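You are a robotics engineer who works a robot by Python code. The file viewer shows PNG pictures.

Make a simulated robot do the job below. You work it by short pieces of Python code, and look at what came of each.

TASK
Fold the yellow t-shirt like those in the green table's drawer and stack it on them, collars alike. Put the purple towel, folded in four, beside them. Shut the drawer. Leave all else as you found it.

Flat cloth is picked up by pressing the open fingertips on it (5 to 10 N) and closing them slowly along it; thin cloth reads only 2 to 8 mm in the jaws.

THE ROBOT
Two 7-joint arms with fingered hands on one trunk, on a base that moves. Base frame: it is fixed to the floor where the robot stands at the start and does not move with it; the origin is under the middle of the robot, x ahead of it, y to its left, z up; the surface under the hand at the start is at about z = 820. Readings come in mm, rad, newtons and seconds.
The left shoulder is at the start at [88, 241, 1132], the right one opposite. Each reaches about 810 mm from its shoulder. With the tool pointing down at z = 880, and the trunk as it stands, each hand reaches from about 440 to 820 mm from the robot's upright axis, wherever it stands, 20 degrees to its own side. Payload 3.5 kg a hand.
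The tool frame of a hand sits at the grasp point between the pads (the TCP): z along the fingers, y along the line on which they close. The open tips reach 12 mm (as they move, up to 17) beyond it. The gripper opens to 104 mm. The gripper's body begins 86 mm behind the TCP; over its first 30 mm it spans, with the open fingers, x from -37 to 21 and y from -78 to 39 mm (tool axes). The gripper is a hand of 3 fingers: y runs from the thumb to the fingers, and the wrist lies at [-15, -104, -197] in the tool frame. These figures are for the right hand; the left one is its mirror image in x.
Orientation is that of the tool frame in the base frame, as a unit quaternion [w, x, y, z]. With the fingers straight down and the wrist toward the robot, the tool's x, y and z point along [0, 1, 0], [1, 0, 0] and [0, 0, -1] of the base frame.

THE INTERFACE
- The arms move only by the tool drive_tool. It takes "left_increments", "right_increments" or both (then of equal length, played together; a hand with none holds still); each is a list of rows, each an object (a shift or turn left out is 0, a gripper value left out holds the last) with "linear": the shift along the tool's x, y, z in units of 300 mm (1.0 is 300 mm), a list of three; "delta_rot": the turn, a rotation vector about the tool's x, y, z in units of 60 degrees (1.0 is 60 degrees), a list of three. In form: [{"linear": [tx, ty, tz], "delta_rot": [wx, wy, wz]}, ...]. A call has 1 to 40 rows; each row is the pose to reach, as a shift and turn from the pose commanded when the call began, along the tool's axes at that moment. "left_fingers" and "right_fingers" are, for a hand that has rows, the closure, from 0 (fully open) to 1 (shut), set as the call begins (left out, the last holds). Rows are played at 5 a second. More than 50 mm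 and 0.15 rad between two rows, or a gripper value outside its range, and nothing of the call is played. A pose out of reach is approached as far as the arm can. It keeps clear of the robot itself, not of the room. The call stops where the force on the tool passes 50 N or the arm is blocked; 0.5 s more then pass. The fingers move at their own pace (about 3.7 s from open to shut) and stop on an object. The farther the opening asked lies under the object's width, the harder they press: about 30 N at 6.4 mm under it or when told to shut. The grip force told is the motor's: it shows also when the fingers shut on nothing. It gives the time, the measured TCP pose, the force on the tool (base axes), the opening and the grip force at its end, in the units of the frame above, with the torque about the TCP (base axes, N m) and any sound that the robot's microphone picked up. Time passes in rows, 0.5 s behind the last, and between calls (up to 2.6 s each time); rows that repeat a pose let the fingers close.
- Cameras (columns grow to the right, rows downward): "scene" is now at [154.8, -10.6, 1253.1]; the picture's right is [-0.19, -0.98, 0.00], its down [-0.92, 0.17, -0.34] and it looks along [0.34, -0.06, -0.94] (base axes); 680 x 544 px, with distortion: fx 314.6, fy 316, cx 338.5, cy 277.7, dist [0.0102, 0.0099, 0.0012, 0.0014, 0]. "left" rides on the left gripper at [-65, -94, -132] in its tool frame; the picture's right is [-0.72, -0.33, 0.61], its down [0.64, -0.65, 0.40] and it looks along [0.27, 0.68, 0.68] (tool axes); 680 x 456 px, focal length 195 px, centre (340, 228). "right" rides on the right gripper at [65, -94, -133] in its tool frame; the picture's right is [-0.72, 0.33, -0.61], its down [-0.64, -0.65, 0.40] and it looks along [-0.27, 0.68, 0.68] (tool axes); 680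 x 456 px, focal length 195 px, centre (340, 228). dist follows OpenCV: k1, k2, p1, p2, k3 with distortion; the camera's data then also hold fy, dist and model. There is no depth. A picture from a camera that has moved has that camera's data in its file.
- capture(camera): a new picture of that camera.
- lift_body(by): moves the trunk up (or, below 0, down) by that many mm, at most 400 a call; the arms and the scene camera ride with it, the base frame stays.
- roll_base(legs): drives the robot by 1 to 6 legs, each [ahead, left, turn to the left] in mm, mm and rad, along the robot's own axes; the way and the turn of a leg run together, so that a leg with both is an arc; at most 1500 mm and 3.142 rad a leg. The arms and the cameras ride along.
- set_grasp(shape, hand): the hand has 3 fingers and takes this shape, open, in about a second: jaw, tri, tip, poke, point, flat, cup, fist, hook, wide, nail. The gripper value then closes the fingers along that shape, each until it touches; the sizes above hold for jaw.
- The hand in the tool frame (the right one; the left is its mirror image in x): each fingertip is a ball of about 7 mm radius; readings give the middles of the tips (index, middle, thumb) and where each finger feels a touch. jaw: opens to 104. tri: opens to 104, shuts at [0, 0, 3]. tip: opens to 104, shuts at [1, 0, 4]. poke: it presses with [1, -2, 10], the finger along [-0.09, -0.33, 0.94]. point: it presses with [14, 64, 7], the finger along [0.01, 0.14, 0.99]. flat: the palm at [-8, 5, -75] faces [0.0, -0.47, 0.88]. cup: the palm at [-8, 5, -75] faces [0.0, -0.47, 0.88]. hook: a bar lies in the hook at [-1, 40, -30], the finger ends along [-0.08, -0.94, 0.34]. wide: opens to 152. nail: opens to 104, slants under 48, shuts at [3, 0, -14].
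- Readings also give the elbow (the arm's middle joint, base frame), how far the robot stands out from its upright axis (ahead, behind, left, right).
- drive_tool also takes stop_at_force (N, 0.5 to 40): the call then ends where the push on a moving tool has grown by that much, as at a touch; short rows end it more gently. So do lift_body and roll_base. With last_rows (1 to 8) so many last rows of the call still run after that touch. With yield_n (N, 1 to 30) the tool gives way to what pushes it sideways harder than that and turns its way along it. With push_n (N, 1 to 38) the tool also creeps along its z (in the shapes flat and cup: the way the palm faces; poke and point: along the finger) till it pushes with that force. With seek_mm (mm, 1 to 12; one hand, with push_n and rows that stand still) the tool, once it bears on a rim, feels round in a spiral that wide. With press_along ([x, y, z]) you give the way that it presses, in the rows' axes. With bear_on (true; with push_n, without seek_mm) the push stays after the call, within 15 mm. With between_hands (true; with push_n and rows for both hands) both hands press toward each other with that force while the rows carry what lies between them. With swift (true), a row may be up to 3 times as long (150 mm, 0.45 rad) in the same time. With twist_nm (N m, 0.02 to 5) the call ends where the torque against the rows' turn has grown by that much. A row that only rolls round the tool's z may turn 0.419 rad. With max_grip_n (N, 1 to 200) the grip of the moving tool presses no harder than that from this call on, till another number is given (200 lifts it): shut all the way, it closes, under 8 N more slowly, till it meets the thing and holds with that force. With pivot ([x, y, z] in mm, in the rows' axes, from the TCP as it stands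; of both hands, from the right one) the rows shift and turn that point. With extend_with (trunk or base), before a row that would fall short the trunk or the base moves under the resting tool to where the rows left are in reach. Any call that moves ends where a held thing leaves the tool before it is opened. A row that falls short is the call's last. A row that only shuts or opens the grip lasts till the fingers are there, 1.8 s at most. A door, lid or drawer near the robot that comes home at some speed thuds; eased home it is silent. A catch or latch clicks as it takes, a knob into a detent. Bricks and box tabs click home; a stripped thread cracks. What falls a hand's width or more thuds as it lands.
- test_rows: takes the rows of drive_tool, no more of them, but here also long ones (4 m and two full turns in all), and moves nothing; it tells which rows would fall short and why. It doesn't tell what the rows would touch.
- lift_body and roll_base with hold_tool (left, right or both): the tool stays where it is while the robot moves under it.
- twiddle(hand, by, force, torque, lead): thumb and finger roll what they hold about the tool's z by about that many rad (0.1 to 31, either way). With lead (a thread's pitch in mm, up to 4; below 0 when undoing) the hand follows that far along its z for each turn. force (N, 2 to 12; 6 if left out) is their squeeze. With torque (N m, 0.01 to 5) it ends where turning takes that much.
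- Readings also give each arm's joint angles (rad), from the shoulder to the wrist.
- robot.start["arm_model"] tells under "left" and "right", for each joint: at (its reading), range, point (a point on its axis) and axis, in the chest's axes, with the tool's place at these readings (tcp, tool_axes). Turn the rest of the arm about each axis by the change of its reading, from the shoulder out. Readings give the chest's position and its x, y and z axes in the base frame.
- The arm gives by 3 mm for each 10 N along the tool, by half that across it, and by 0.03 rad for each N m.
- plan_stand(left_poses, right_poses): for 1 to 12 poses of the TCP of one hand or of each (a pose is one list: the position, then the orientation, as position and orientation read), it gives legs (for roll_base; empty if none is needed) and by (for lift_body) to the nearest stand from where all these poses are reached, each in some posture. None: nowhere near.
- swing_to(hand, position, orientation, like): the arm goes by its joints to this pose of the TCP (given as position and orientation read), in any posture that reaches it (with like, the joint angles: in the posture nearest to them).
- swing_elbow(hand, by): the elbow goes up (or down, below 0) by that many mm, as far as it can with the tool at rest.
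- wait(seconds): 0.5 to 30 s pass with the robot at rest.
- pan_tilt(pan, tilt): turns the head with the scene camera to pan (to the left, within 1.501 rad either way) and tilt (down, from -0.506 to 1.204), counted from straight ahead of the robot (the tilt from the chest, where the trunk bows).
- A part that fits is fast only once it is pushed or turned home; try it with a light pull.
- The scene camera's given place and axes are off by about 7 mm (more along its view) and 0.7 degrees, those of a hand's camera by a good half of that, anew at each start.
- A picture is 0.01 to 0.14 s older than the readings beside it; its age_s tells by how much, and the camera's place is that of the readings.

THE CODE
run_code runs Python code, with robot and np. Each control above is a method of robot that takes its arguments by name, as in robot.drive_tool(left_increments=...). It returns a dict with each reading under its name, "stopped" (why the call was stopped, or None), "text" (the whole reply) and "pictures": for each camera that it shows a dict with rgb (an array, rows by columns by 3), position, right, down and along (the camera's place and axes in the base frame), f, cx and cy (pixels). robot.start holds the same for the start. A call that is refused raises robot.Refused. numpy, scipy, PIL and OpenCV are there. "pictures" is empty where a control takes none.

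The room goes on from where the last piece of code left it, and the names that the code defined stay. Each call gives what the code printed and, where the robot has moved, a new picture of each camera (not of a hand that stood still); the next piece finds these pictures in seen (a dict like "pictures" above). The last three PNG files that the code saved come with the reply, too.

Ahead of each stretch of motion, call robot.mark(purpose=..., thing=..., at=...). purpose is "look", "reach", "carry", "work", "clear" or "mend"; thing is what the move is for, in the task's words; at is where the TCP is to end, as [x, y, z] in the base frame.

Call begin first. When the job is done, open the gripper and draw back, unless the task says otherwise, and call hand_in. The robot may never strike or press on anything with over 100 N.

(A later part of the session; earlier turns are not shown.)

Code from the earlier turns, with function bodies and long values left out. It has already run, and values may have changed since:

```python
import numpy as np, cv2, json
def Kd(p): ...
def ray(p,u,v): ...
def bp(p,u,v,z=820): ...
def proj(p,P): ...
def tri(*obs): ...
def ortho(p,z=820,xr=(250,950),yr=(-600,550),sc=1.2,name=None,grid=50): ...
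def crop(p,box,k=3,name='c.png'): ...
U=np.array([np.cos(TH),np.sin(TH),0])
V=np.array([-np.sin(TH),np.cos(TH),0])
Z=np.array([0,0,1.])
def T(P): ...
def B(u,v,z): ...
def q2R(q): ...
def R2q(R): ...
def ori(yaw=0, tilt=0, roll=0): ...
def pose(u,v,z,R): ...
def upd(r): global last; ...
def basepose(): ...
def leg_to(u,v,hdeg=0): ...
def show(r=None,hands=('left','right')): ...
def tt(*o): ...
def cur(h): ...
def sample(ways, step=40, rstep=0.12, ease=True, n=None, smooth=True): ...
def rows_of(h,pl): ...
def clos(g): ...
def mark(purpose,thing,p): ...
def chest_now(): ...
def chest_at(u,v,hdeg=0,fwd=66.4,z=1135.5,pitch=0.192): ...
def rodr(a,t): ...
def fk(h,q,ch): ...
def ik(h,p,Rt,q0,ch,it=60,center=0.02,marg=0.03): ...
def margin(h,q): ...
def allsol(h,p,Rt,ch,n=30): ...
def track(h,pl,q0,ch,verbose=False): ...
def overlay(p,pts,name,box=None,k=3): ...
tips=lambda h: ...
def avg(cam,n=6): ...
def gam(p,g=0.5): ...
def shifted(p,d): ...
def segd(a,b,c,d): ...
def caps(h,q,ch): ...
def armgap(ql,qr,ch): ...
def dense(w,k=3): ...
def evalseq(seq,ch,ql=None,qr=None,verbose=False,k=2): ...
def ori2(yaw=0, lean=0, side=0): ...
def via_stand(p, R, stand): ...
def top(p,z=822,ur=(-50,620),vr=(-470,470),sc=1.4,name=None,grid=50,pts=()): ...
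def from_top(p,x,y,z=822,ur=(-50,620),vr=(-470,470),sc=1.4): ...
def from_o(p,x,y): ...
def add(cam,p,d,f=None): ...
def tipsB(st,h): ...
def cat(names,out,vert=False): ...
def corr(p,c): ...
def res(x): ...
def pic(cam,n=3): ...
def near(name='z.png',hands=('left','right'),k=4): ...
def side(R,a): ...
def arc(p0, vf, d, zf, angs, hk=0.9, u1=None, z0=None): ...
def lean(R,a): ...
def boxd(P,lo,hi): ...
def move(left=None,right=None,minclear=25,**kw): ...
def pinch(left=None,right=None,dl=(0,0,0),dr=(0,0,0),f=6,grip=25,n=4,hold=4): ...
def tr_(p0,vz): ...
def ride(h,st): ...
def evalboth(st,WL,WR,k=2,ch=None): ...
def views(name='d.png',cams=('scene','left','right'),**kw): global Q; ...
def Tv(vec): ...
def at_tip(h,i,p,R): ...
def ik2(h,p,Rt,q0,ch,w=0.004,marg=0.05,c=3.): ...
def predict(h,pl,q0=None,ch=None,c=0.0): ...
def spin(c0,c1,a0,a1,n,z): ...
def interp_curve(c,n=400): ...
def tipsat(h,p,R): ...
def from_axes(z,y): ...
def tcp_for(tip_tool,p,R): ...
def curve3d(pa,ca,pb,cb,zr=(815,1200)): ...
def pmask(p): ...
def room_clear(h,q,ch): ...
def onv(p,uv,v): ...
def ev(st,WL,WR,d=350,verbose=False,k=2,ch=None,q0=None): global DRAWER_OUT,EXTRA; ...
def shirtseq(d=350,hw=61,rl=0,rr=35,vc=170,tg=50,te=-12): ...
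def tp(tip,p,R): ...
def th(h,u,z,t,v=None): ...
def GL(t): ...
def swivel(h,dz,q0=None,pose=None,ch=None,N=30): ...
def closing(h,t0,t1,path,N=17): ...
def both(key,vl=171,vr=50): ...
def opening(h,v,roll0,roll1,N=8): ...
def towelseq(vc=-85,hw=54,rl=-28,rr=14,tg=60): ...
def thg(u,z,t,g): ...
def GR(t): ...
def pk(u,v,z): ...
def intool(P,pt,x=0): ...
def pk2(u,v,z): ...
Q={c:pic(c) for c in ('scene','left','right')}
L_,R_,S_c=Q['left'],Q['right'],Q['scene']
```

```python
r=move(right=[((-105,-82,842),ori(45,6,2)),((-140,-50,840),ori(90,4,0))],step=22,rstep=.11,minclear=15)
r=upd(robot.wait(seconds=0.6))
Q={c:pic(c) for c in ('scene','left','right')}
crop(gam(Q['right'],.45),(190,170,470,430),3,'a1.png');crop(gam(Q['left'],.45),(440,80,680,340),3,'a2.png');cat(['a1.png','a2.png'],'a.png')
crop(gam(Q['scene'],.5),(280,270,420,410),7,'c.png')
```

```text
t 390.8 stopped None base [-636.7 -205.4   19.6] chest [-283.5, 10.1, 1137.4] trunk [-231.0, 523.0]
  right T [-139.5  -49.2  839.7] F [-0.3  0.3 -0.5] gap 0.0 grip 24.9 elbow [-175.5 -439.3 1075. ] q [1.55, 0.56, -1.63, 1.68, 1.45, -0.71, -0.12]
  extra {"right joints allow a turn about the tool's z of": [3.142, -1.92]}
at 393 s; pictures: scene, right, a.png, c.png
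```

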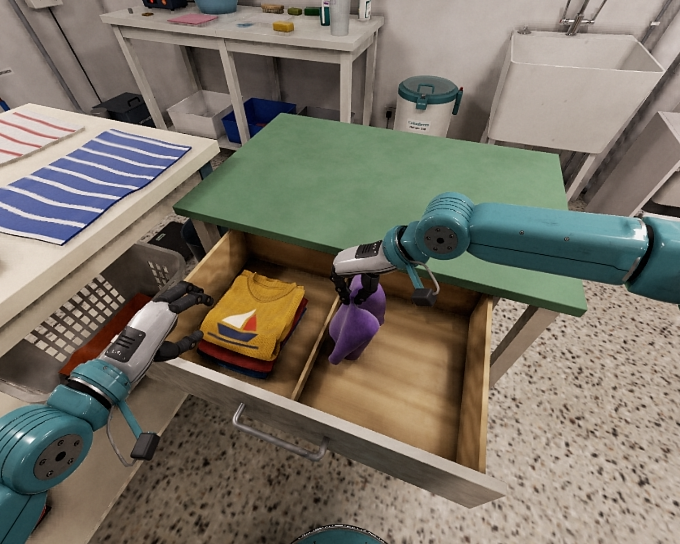

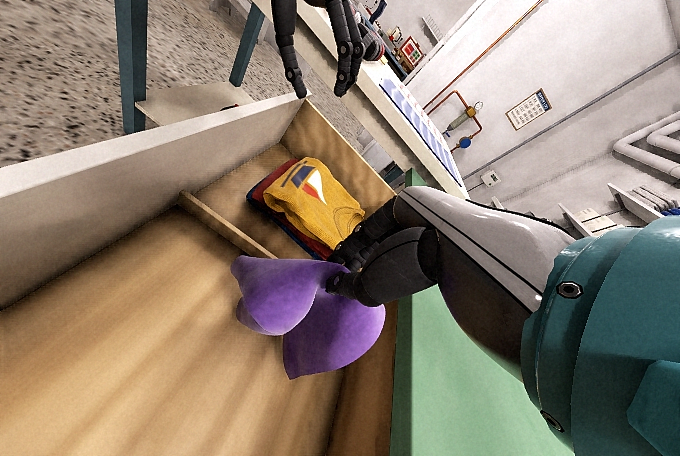

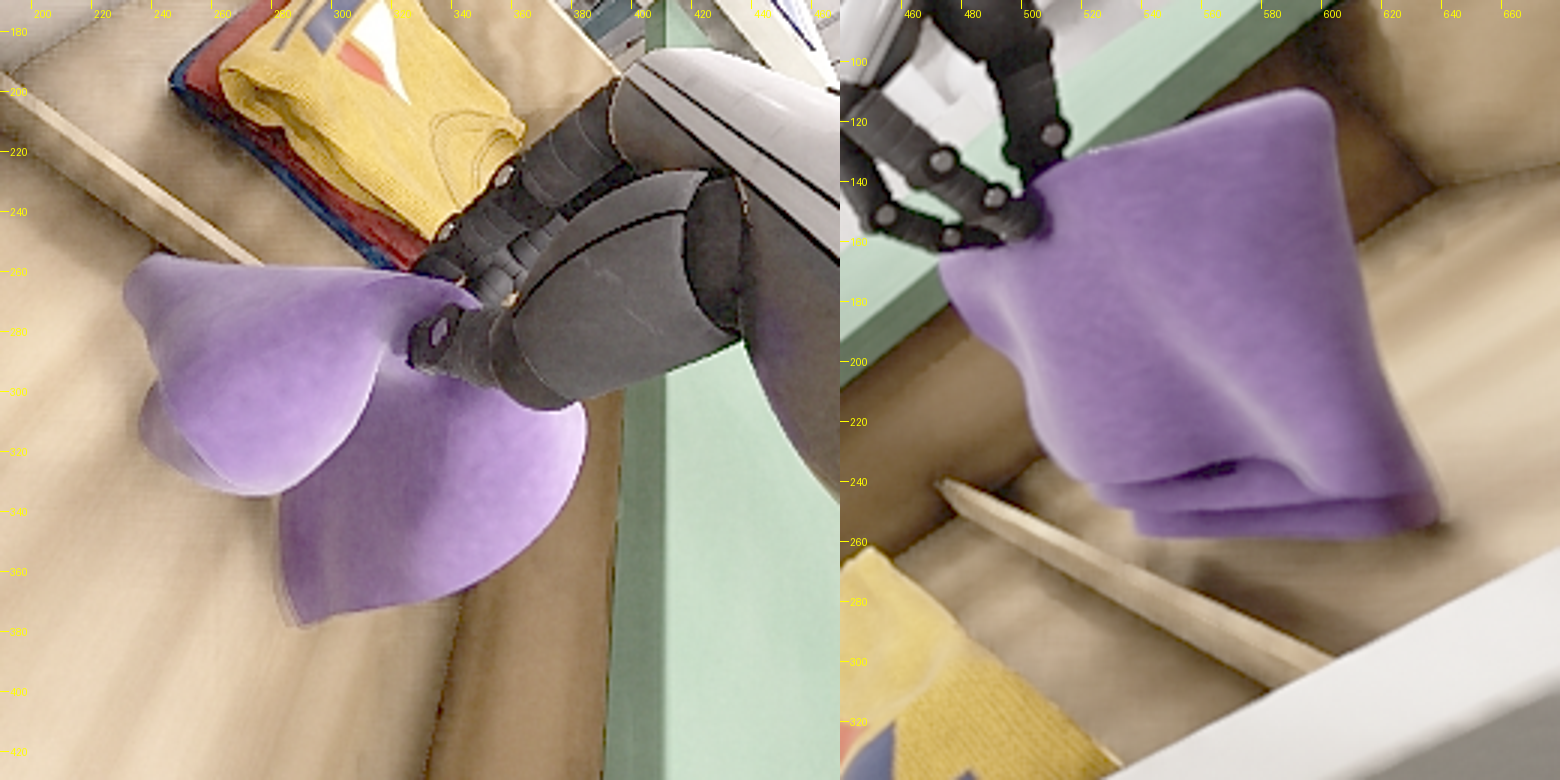

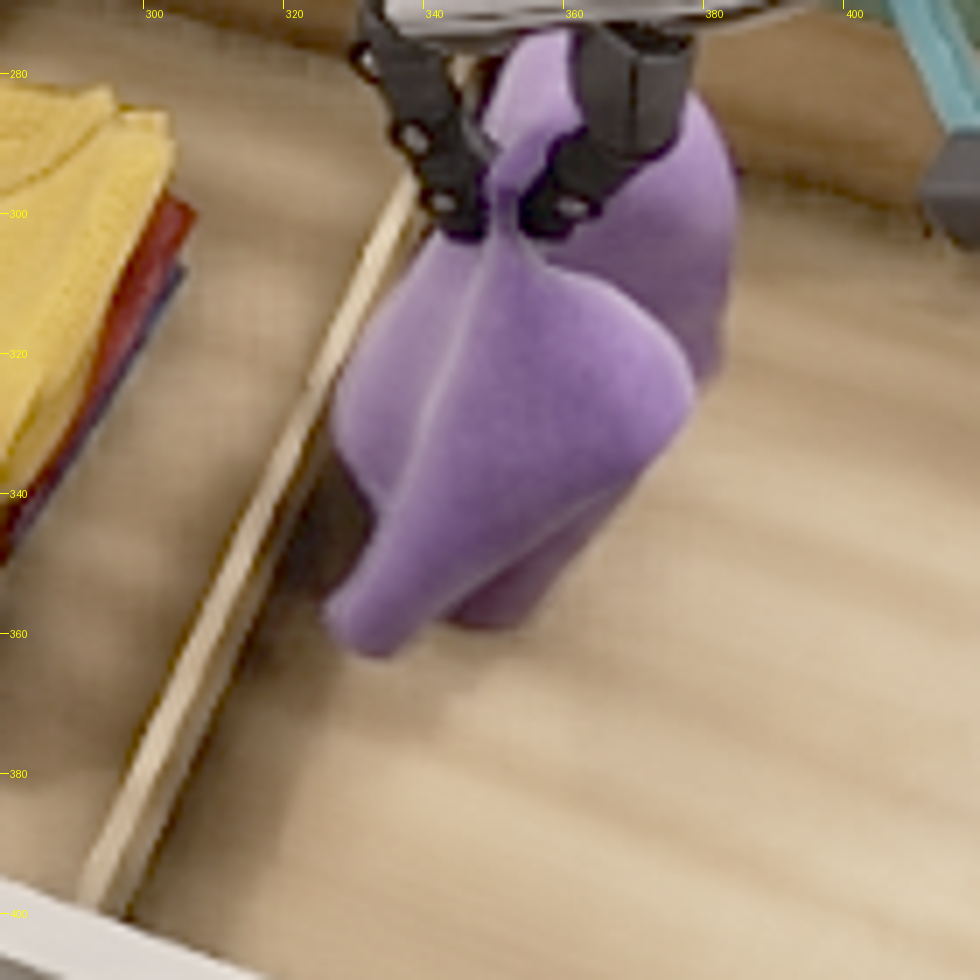

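```python
L_,R_,S_c=Q['left'],Q['right'],Q['scene']
def onplane(P,pt,ax,val):
    o,r_=ray(P,*pt);o=T(o);d=np.array([r_@U,r_@V,r_@Z]);return o+d*(val-o[ax])/d[ax]
for n,pt in (('L1 left',(522,240)),('L1 mid',(575,233)),('L1 fold',(615,245)),('L2',(535,249)),('L3 a',(538,257)),('L3 b',(612,258)),('L3 c',(638,250))):
    print(n,[onplane(L_,pt,1,v) for v in (-20,-40,-60)])
print('upper fold bottom',end=' ');tt((R_,234,266),(S_c,332,361),(L_,617,245))
print('lower fold bottom',end=' ');tt((R_,238,313),(S_c,350,359))
print('apex',end=' ');tt((R_,272,333),(S_c,377,326),(L_,596,110))
print('L4 corner',end=' ');tt((R_,290,378),(S_c,381,324))
crop(gam(L_,.4),(470,170,660,280),8,'a.png')
```

```text
L1 left [array([-81.2, -20. , 695.5]), array([-19.9, -40. , 660.6]), array([ 41.4, -60. , 625.8])]
L1 mid [array([-198.7,  -20. ,  739.5]), array([-158. ,  -40. ,  712.3]), array([-117.3,  -60. ,  685.2])]
L1 fold [array([-229.4,  -20. ,  733.8]), array([-194.1,  -40. ,  705.6]), array([-158.7,  -60. ,  677.4])]
L2 [array([-95.9, -20. , 681.9]), array([-37.1, -40. , 644.6]), array([ 21.7, -60. , 607.4])]
L3 a [array([-83.3, -20. , 660.9]), array([-22.3, -40. , 619.9]), array([ 38.7, -60. , 579. ])]
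L3 b [array([-215.1,  -20. ,  713.4]), array([-177.2,  -40. ,  681.6]), array([-139.3,  -60. ,  649.9])]
L3 c [array([-244.4,  -20. ,  733.6]), array([-211.7,  -40. ,  705.4]), array([-179. ,  -60. ,  677.3])]
upper fold bottom [-205.5  -38.2  710.7] [4.8, 1.7, 3.4]
lower fold bottom [-160.3  -63.9  648.6] [3.7, 3.7]
apex [-164.2 -113.   816.5] [5.3, 5.0, 6.9]
L4 corner [ -44.3 -102.3  642.8] [1.2, 1.2]
at 393 s; pictures: a.png
```

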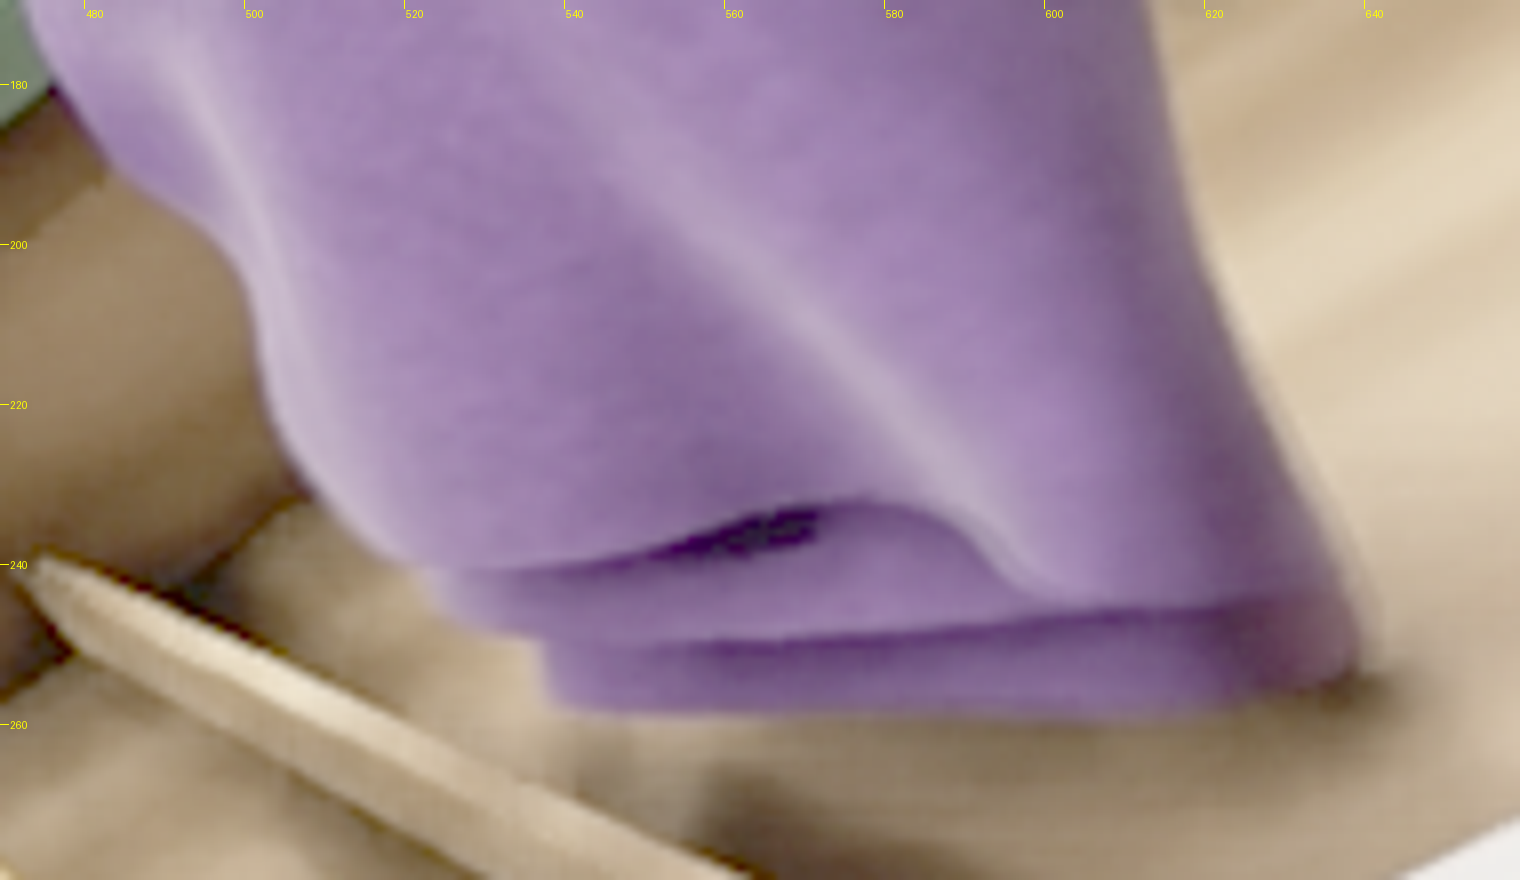

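```python
Rv=lambda t: ori(90,t,0)
r=move(right=[((-140,-38,836),Rv(3)),((-140,-44,824),Rv(2)),((-140,-75,819),Rv(0)),((-140,-118,815),Rv(-3))],step=13,minclear=15)
Q={c:pic(c) for c in ('scene','left','right')}
crop(gam(Q['right'],.45),(190,170,470,430),3,'a1.png');crop(gam(Q['left'],.45),(480,60,680,320),3,'a2.png');cat(['a1.png','a2.png'],'a.png')
crop(gam(Q['scene'],.5),(310,280,450,420),7,'c.png')
```

```text
t 397.2 stopped None base [-636.7 -205.4   19.6] chest [-283.2, 10.2, 1136.5] trunk [-231.0, 523.0]
  right T [-139.6 -119.3  815.3] F [-0.5  1.  -0.6] gap 0.0 grip 25.0 elbow [-181.7 -478.3 1080. ] q [1.56, 0.69, -1.69, 1.78, 1.44, -0.79, -0.14]
  extra {"right joints allow a turn about the tool's z of": [2.967, -2.793]}
at 398 s; pictures: scene, right, a.png, c.png
```

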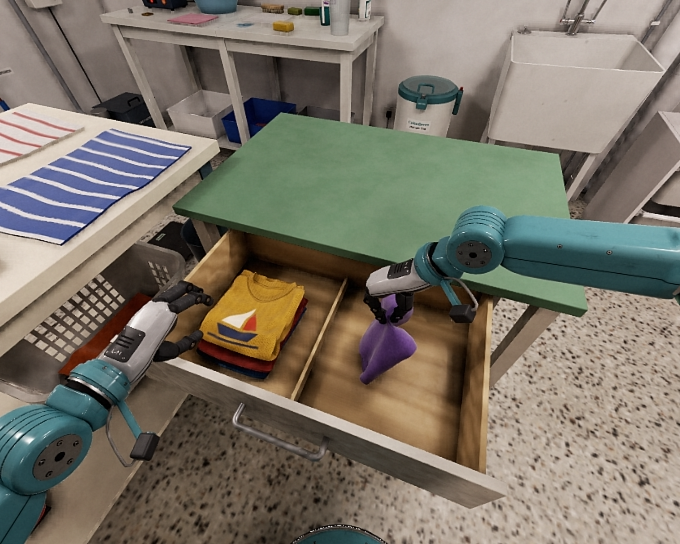

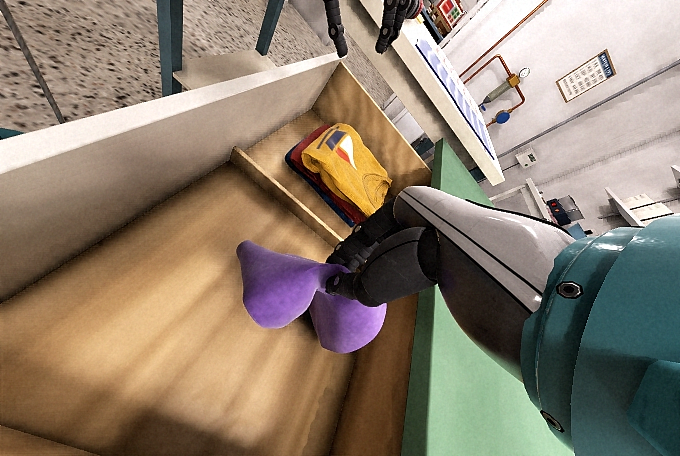

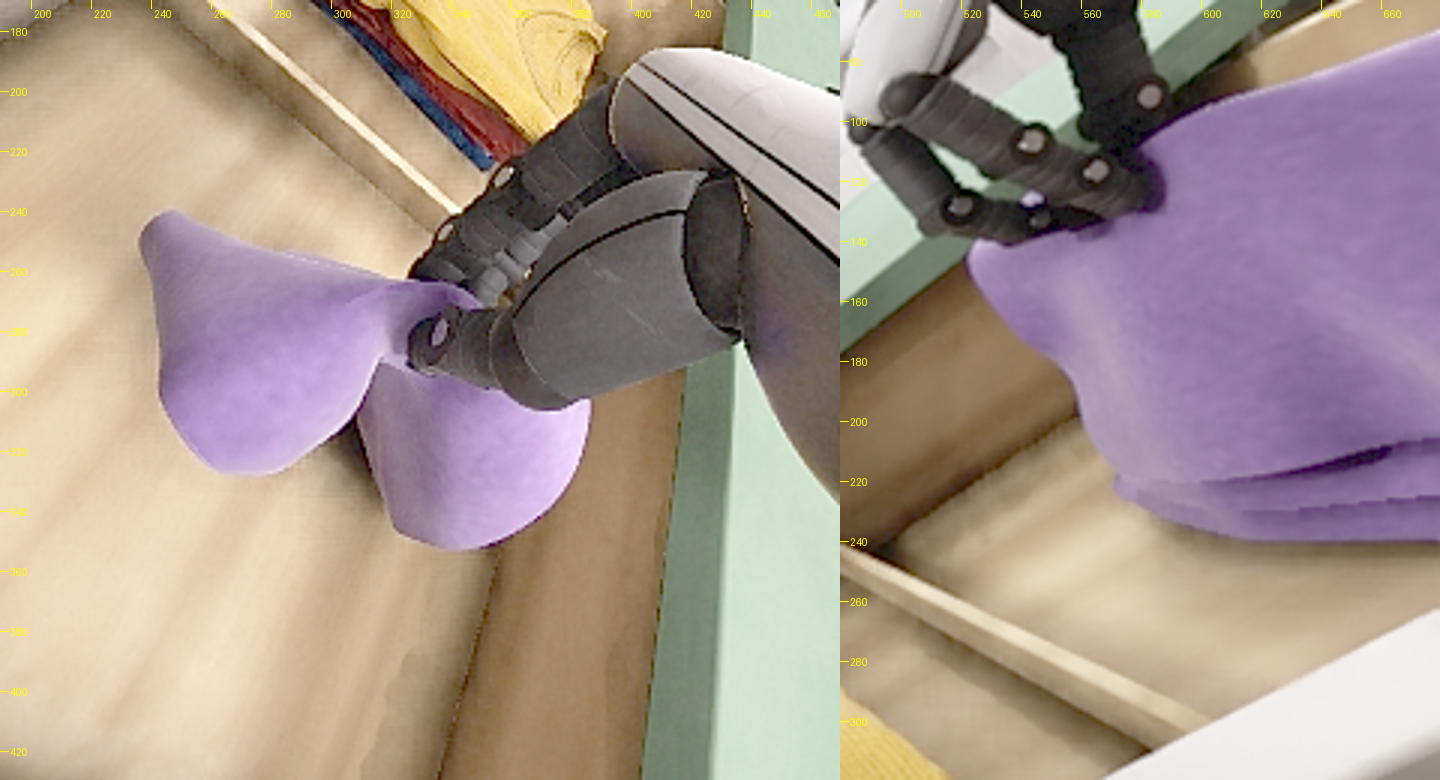

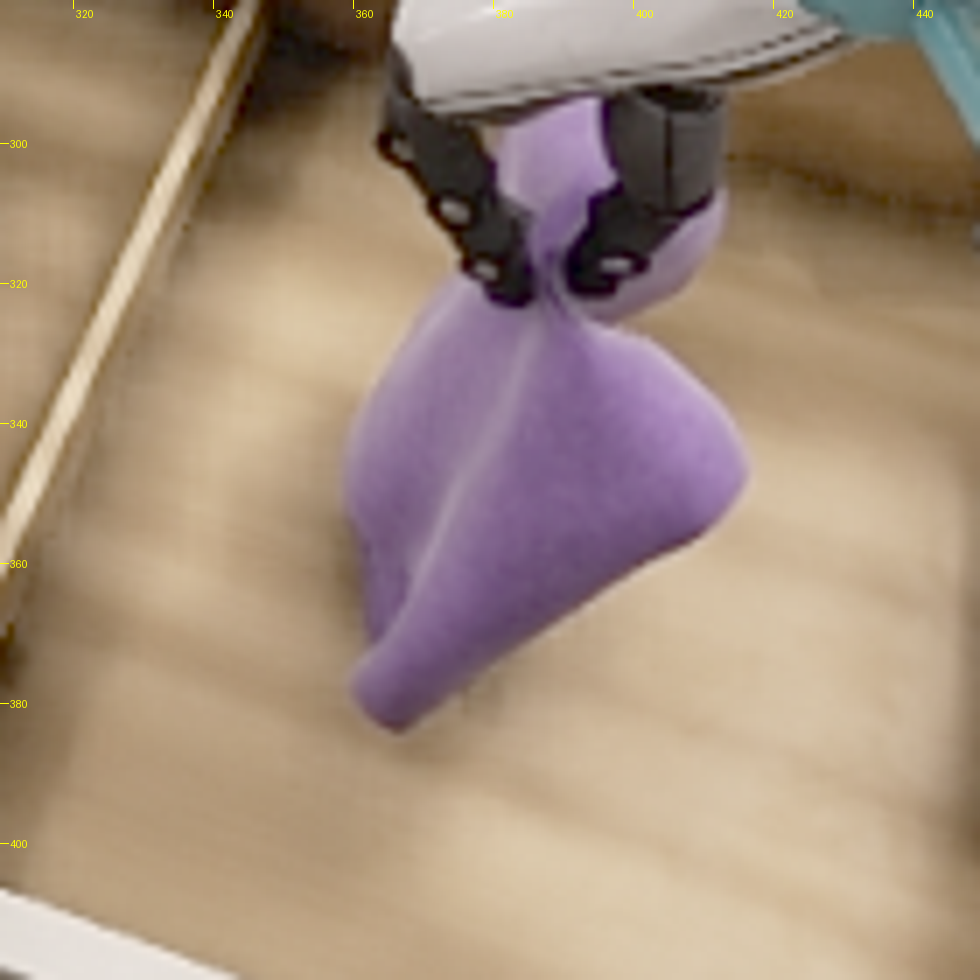

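```python
L_,R_,S_c=Q['left'],Q['right'],Q['scene']
for n,pt in (('L3 corner',(572,221)),('L3',(605,238)),('L3',(679,240))): print(n,onplane(L_,pt,2,661))
for n,pt in (('L2',(610,230)),('L2',(679,225)),('L1',(590,220)),('L1',(679,205))): print(n,[onplane(L_,pt,2,z) for z in (668,680,692)])
for n,pt in (('sil',(359,348)),('sil2',(363,368)),('fold',(360,378)),('fold2',(366,383))): print(n,[onplane(S_c,pt,2,z) for z in (665,690)])
print('upper fold bottom',end=' ');tt((R_,238,247),(S_c,364,381))
```

```text
L3 corner [-52.4 -99.8 661. ]
L3 [-119.9  -79.2  661. ]
L3 [-173.1  -93.9  661. ]
L2 [array([-121.7,  -87.7,  668. ]), array([-138.1,  -78.1,  680. ]), array([-154.5,  -68.4,  692. ])]
L2 [array([-165.5, -107.5,  668. ]), array([-179.6,  -96.8,  680. ]), array([-193.7,  -86.1,  692. ])]
L1 [array([ -84.4, -100.2,  668. ]), array([-102.8,  -89.9,  680. ]), array([-121.2,  -79.6,  692. ])]
L1 [array([-142.6, -136.4,  668. ]), array([-157.8, -124.2,  680. ]), array([-173.1, -112. ,  692. ])]
sil [array([-135.,  -73.,  665.]), array([-148.4,  -76. ,  690. ])]
sil2 [array([-176.6,  -94.9,  665. ]), array([-188.4,  -97. ,  690. ])]
fold [array([-199.5,  -95.4,  665. ]), array([-210.4,  -97.4,  690. ])]
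fold2 [array([-205.4, -110. ,  665. ]), array([-216. , -111.5,  690. ])]
upper fold bottom [-217.9 -109.3  696.3] [2.7, 2.7]
at 398 s; pictures: none, as the robot has not moved
```

```python
W=[((-138,-118,796),Rv(-3)),((-136,-122,778),Rv(-4)),((-135,-139,758),Rv(-7)),((-135,-164,732),Rv(-11)),((-135,-187,704),Rv(-14)),((-135,-198,687),Rv(-15))]
r=move(right=W,step=13,rstep=.06,minclear=10)
Q={c:pic(c) for c in ('scene','left','right')}
for c in Q: top(gam(Q[c],.55),z=672,ur=(-260,20),vr=(-280,0),sc=2.3,name=c+'_.png',grid=20)
cat([c+'_.png' for c in Q],'a.png')
crop(gam(Q['scene'],.5),(330,280,490,420),6,'c.png')
```

```text
t 401.0 stopped None base [-636.7 -205.4   19.6] chest [-283.8, 10.4, 1137.2] trunk [-231.0, 523.0]
  right T [-133.9 -194.3  689. ] F [-0.   2.8  6.6] gap 0.0 grip 25.1 elbow [-195.1 -482.5 1036. ] q [1.39, 0.68, -1.81, 1.6, 1.36, -0.73, -0.28]
  extra {"right joints allow a turn about the tool's z of": [3.491, -1.571]}
at 401 s; pictures: scene, right, a.png, c.png
```

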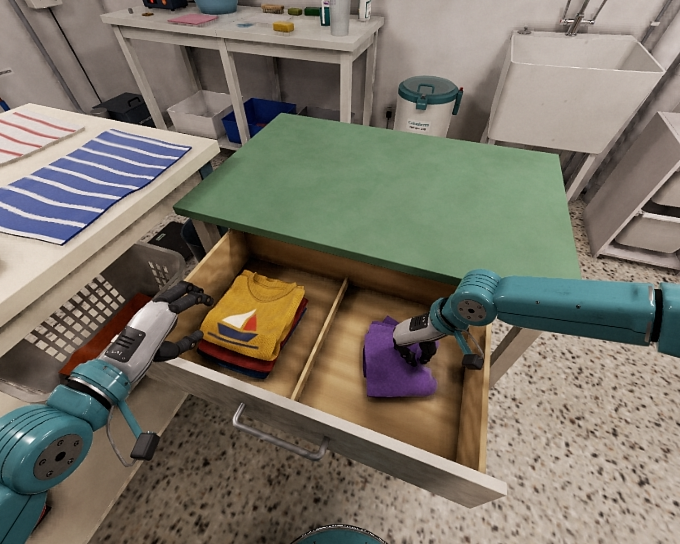

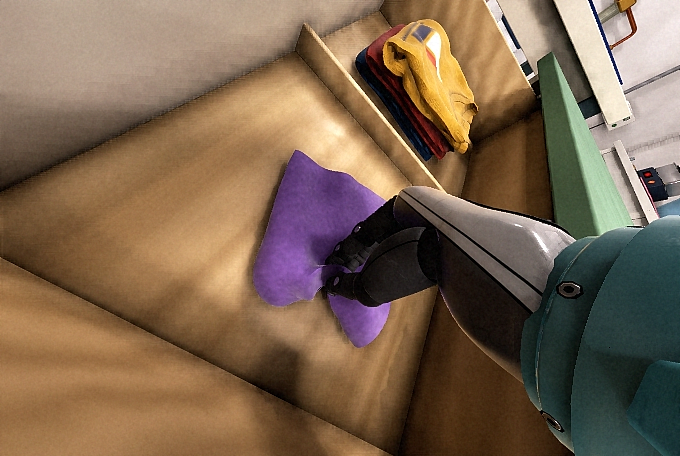

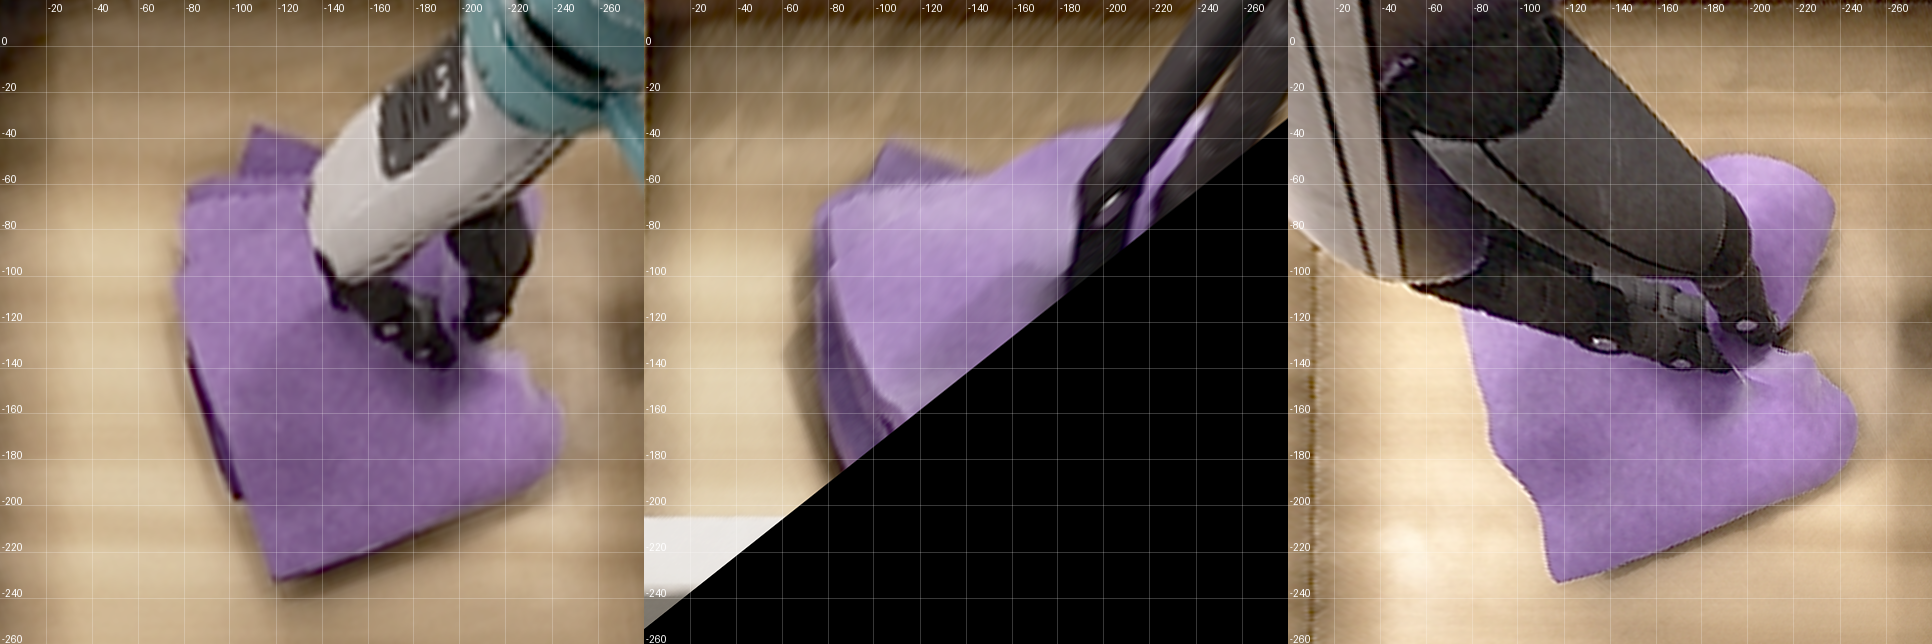

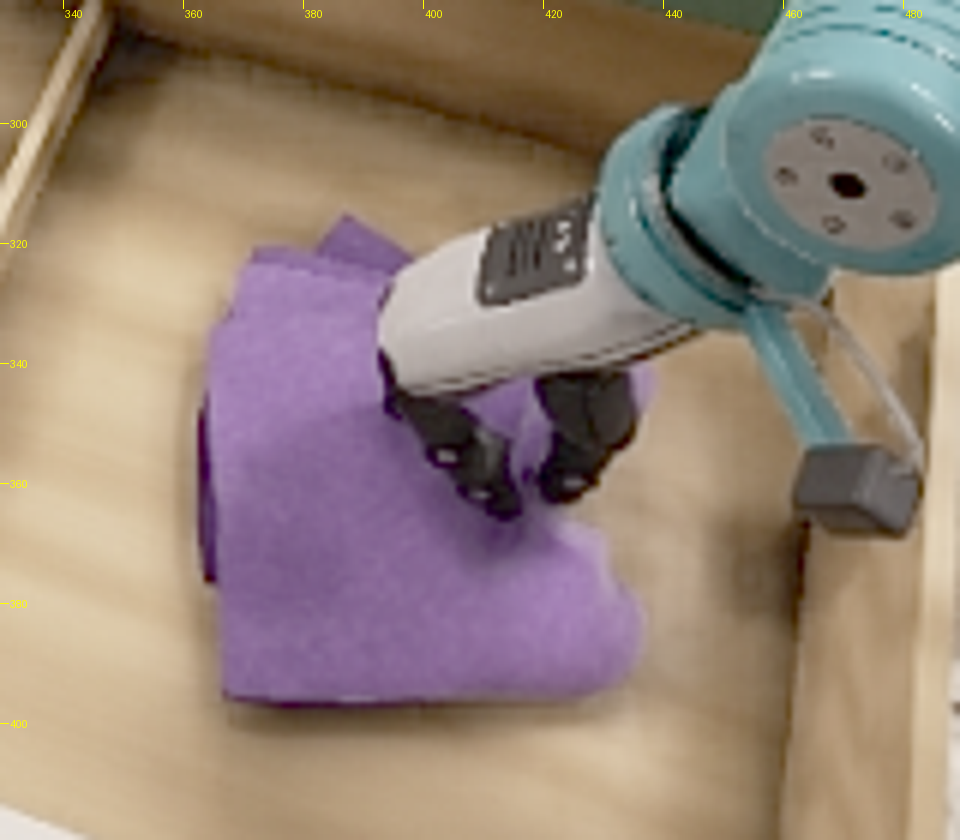

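```python
P=[]
for i in range(1,8):
    g=min(28*0.2*i,34);R=Rv(-15)
    P.append((tp(np.array([0,7+g/2,4.]),(-134,-186,685+1.2*i),R),R))
print(predict('right',P)[:2],P[-1][0],tipsat('right',*cur('right')))
r=upd(robot.drive_tool(right_increments=rows_of('right',P),right_fingers=clos(34)));show(r,('right',))
r=move(right=[((-134,-210,735),Rv(-14)),((-125,-222,800),ori(75,-5,0))],step=28,minclear=10)
Q={c:pic(c) for c in ('scene','left','right')}
for c in Q: top(gam(Q[c],.55),z=672,ur=(-260,20),vr=(-280,0),sc=2.3,name=c+'_.png',grid=20)
cat([c+'_.png' for c in Q],'a.png')
crop(gam(Q['scene'],.5),(330,280,490,420),6,'c.png')
```

```text
((np.float64(48.50255657927596), 'cam/sideR'), 0.0011178082516406277) [-134.  -208.1  703.5] [array([-139.7, -191.6,  684.6]), array([-123.8, -188.6,  683.2]), array([-128.6, -207.9,  688.4])]
t 402.8 stopped None base [-636.7 -205.4   19.6] chest [-283.4, 10.2, 1137.0] trunk [-231.0, 523.0]
  right T [-134.6 -210.2  700.8] F [-0.2  1.3  0.2] gap 32.9 grip 0.2 elbow [-196.3 -495.8 1044. ] q [1.41, 0.74, -1.81, 1.65, 1.36, -0.77, -0.27]
  extra {"right joints allow a turn about the tool's z of": [3.142, -2.443]}
t 404.3 stopped None base [-636.7 -205.4   19.6] chest [-283.4, 10.1, 1136.9] trunk [-231.0, 523.0]
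  right T [-125.2 -222.6  800.2] F [-0.2  0.9 -0.4] gap 32.2 grip 0.0 elbow [-219.  -563.8 1085. ] q [1.52, 1.0, -1.71, 1.96, 1.29, -0.75, 0.05]
  extra {"right joints allow a turn about the tool's z of": [2.618, -2.967]}
at 404 s; pictures: scene, right, a.png, c.png
```

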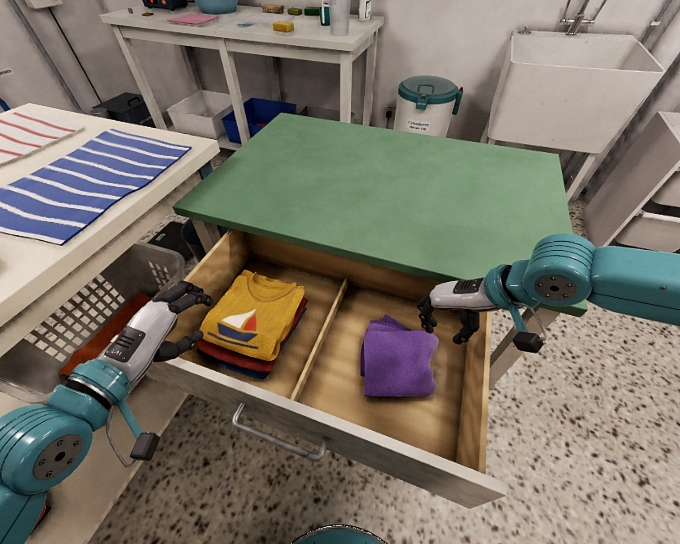

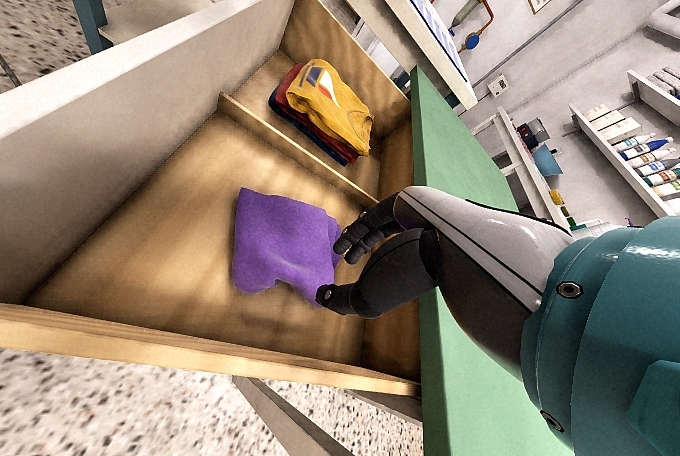

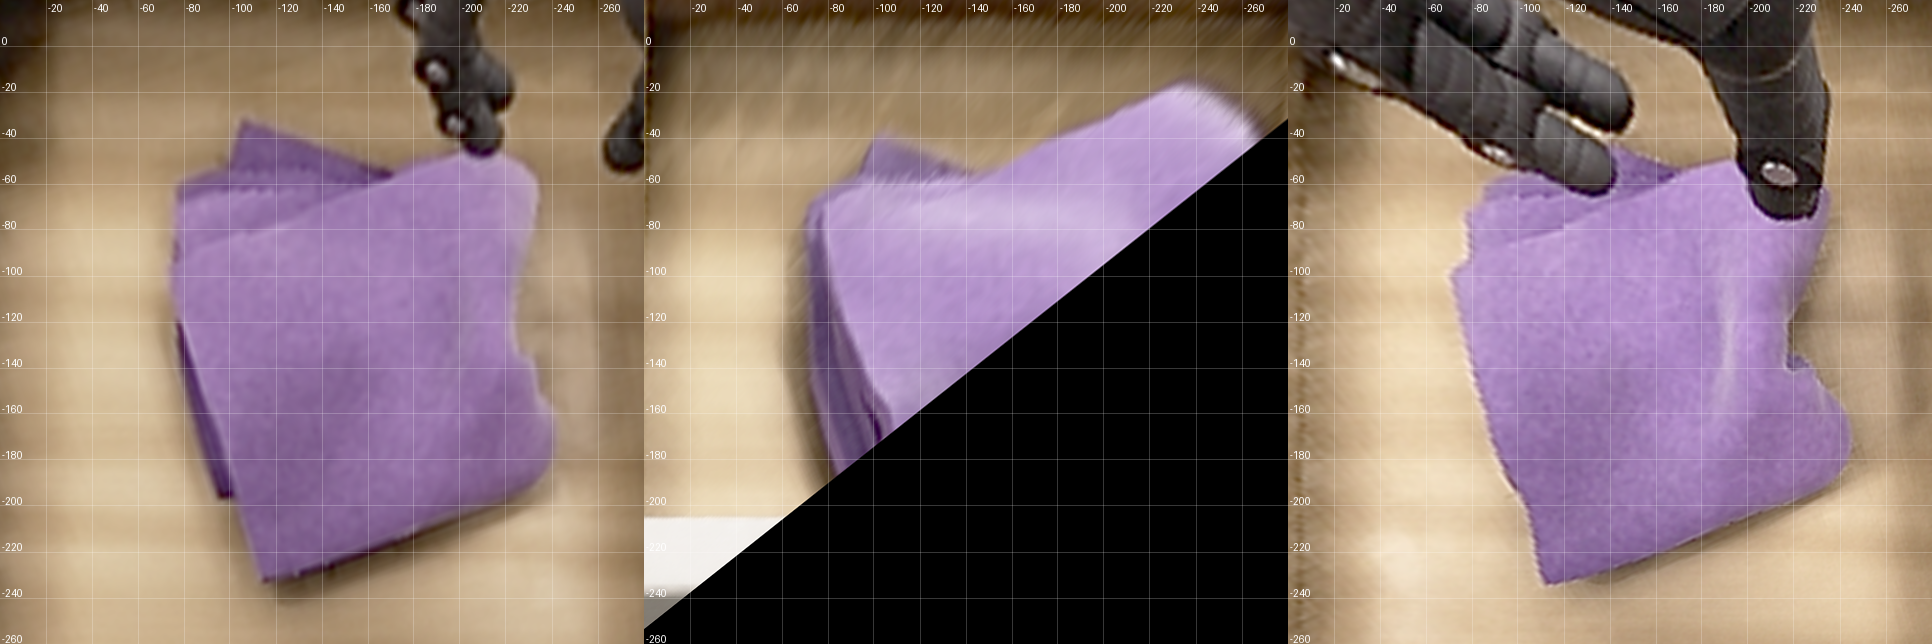

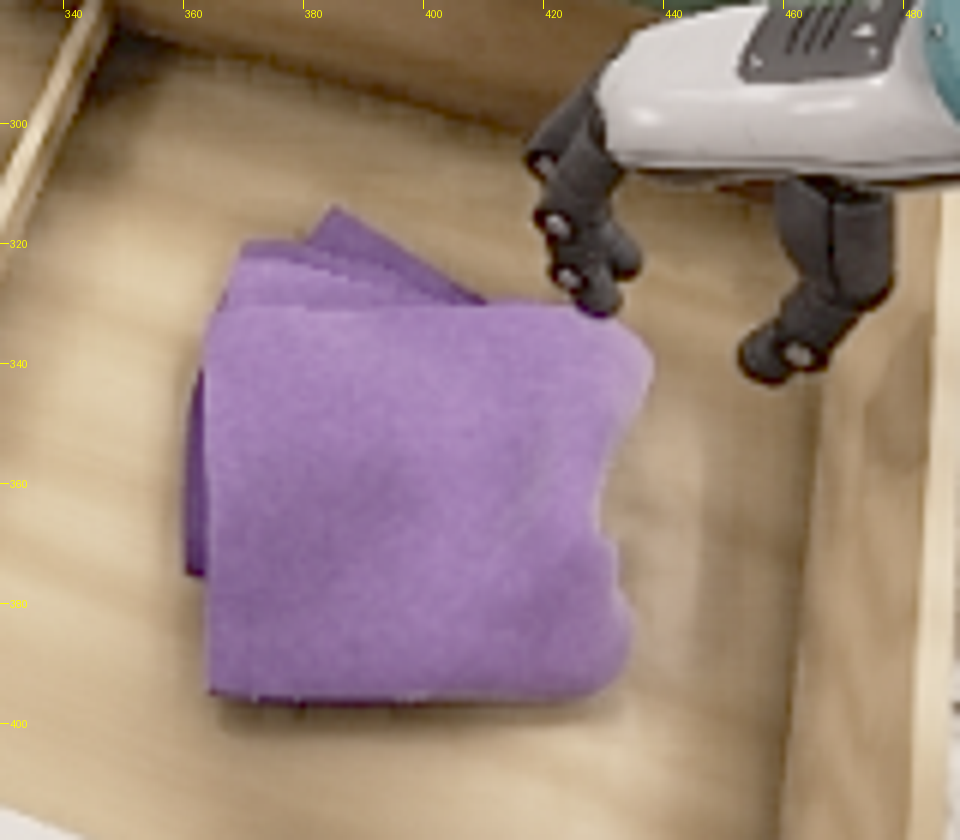

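```python
Q={c:pic(c) for c in ['scene','left','right']}
show()
from PIL import Image
for c in Q:
    Image.fromarray(Q[c]['rgb']).save(f'/workdir/runs/start0/now_{c}.png')
```

```text
t 404.3 stopped None base [-636.7 -205.4   19.6] chest [-283.4, 10.1, 1136.9] trunk [-231.0, 523.0]
  left T [-280.1  159.8  868.2] F [-2.7  2.6  1.8] gap 42.2 grip 0.0 elbow [-769.3  150.4  881. ] q [-0.28, 0.47, 0.07, 2.36, 0.6, -0.4, -0.12]
  right T [-125.2 -222.6  800.2] F [-0.2  0.9 -0.4] gap 32.2 grip 0.0 elbow [-219.  -563.8 1085. ] q [1.52, 1.0, -1.71, 1.96, 1.29, -0.75, 0.05]
  extra {"right joints allow a turn about the tool's z of": [2.618, -2.967]}
at 404 s; pictures: now_scene.png, now_left.png, now_right.png
```

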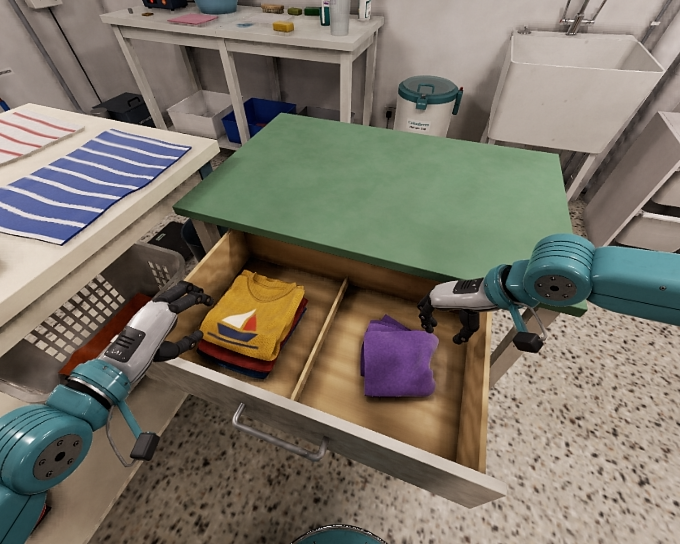

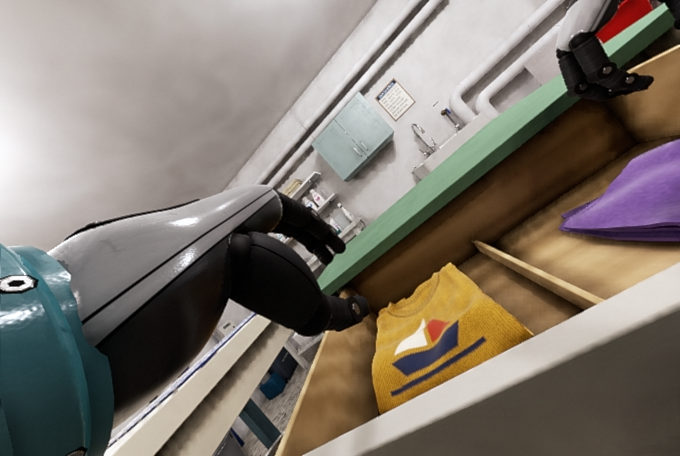

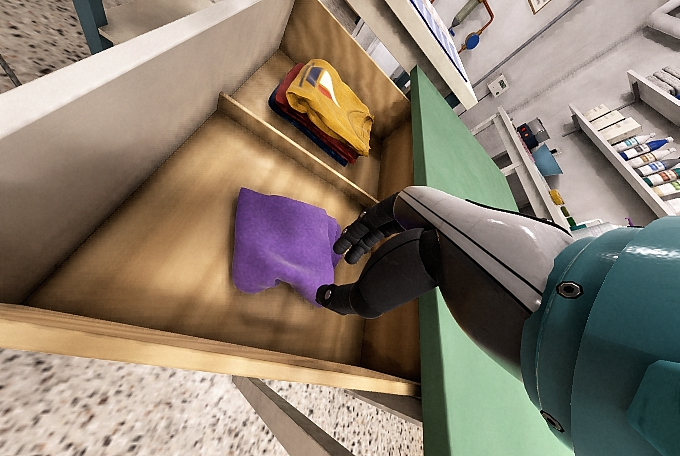

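```python
crop(Q['scene'],(340,290,460,420),7,'a.png')
crop(Q['right'],(210,165,370,325),6,'b.png')
top(gam(Q['scene'],.6),z=675,ur=(-330,40),vr=(-300,300),sc=2,name='c.png')
```

```text
at 404 s; pictures: a.png, b.png, c.png
```

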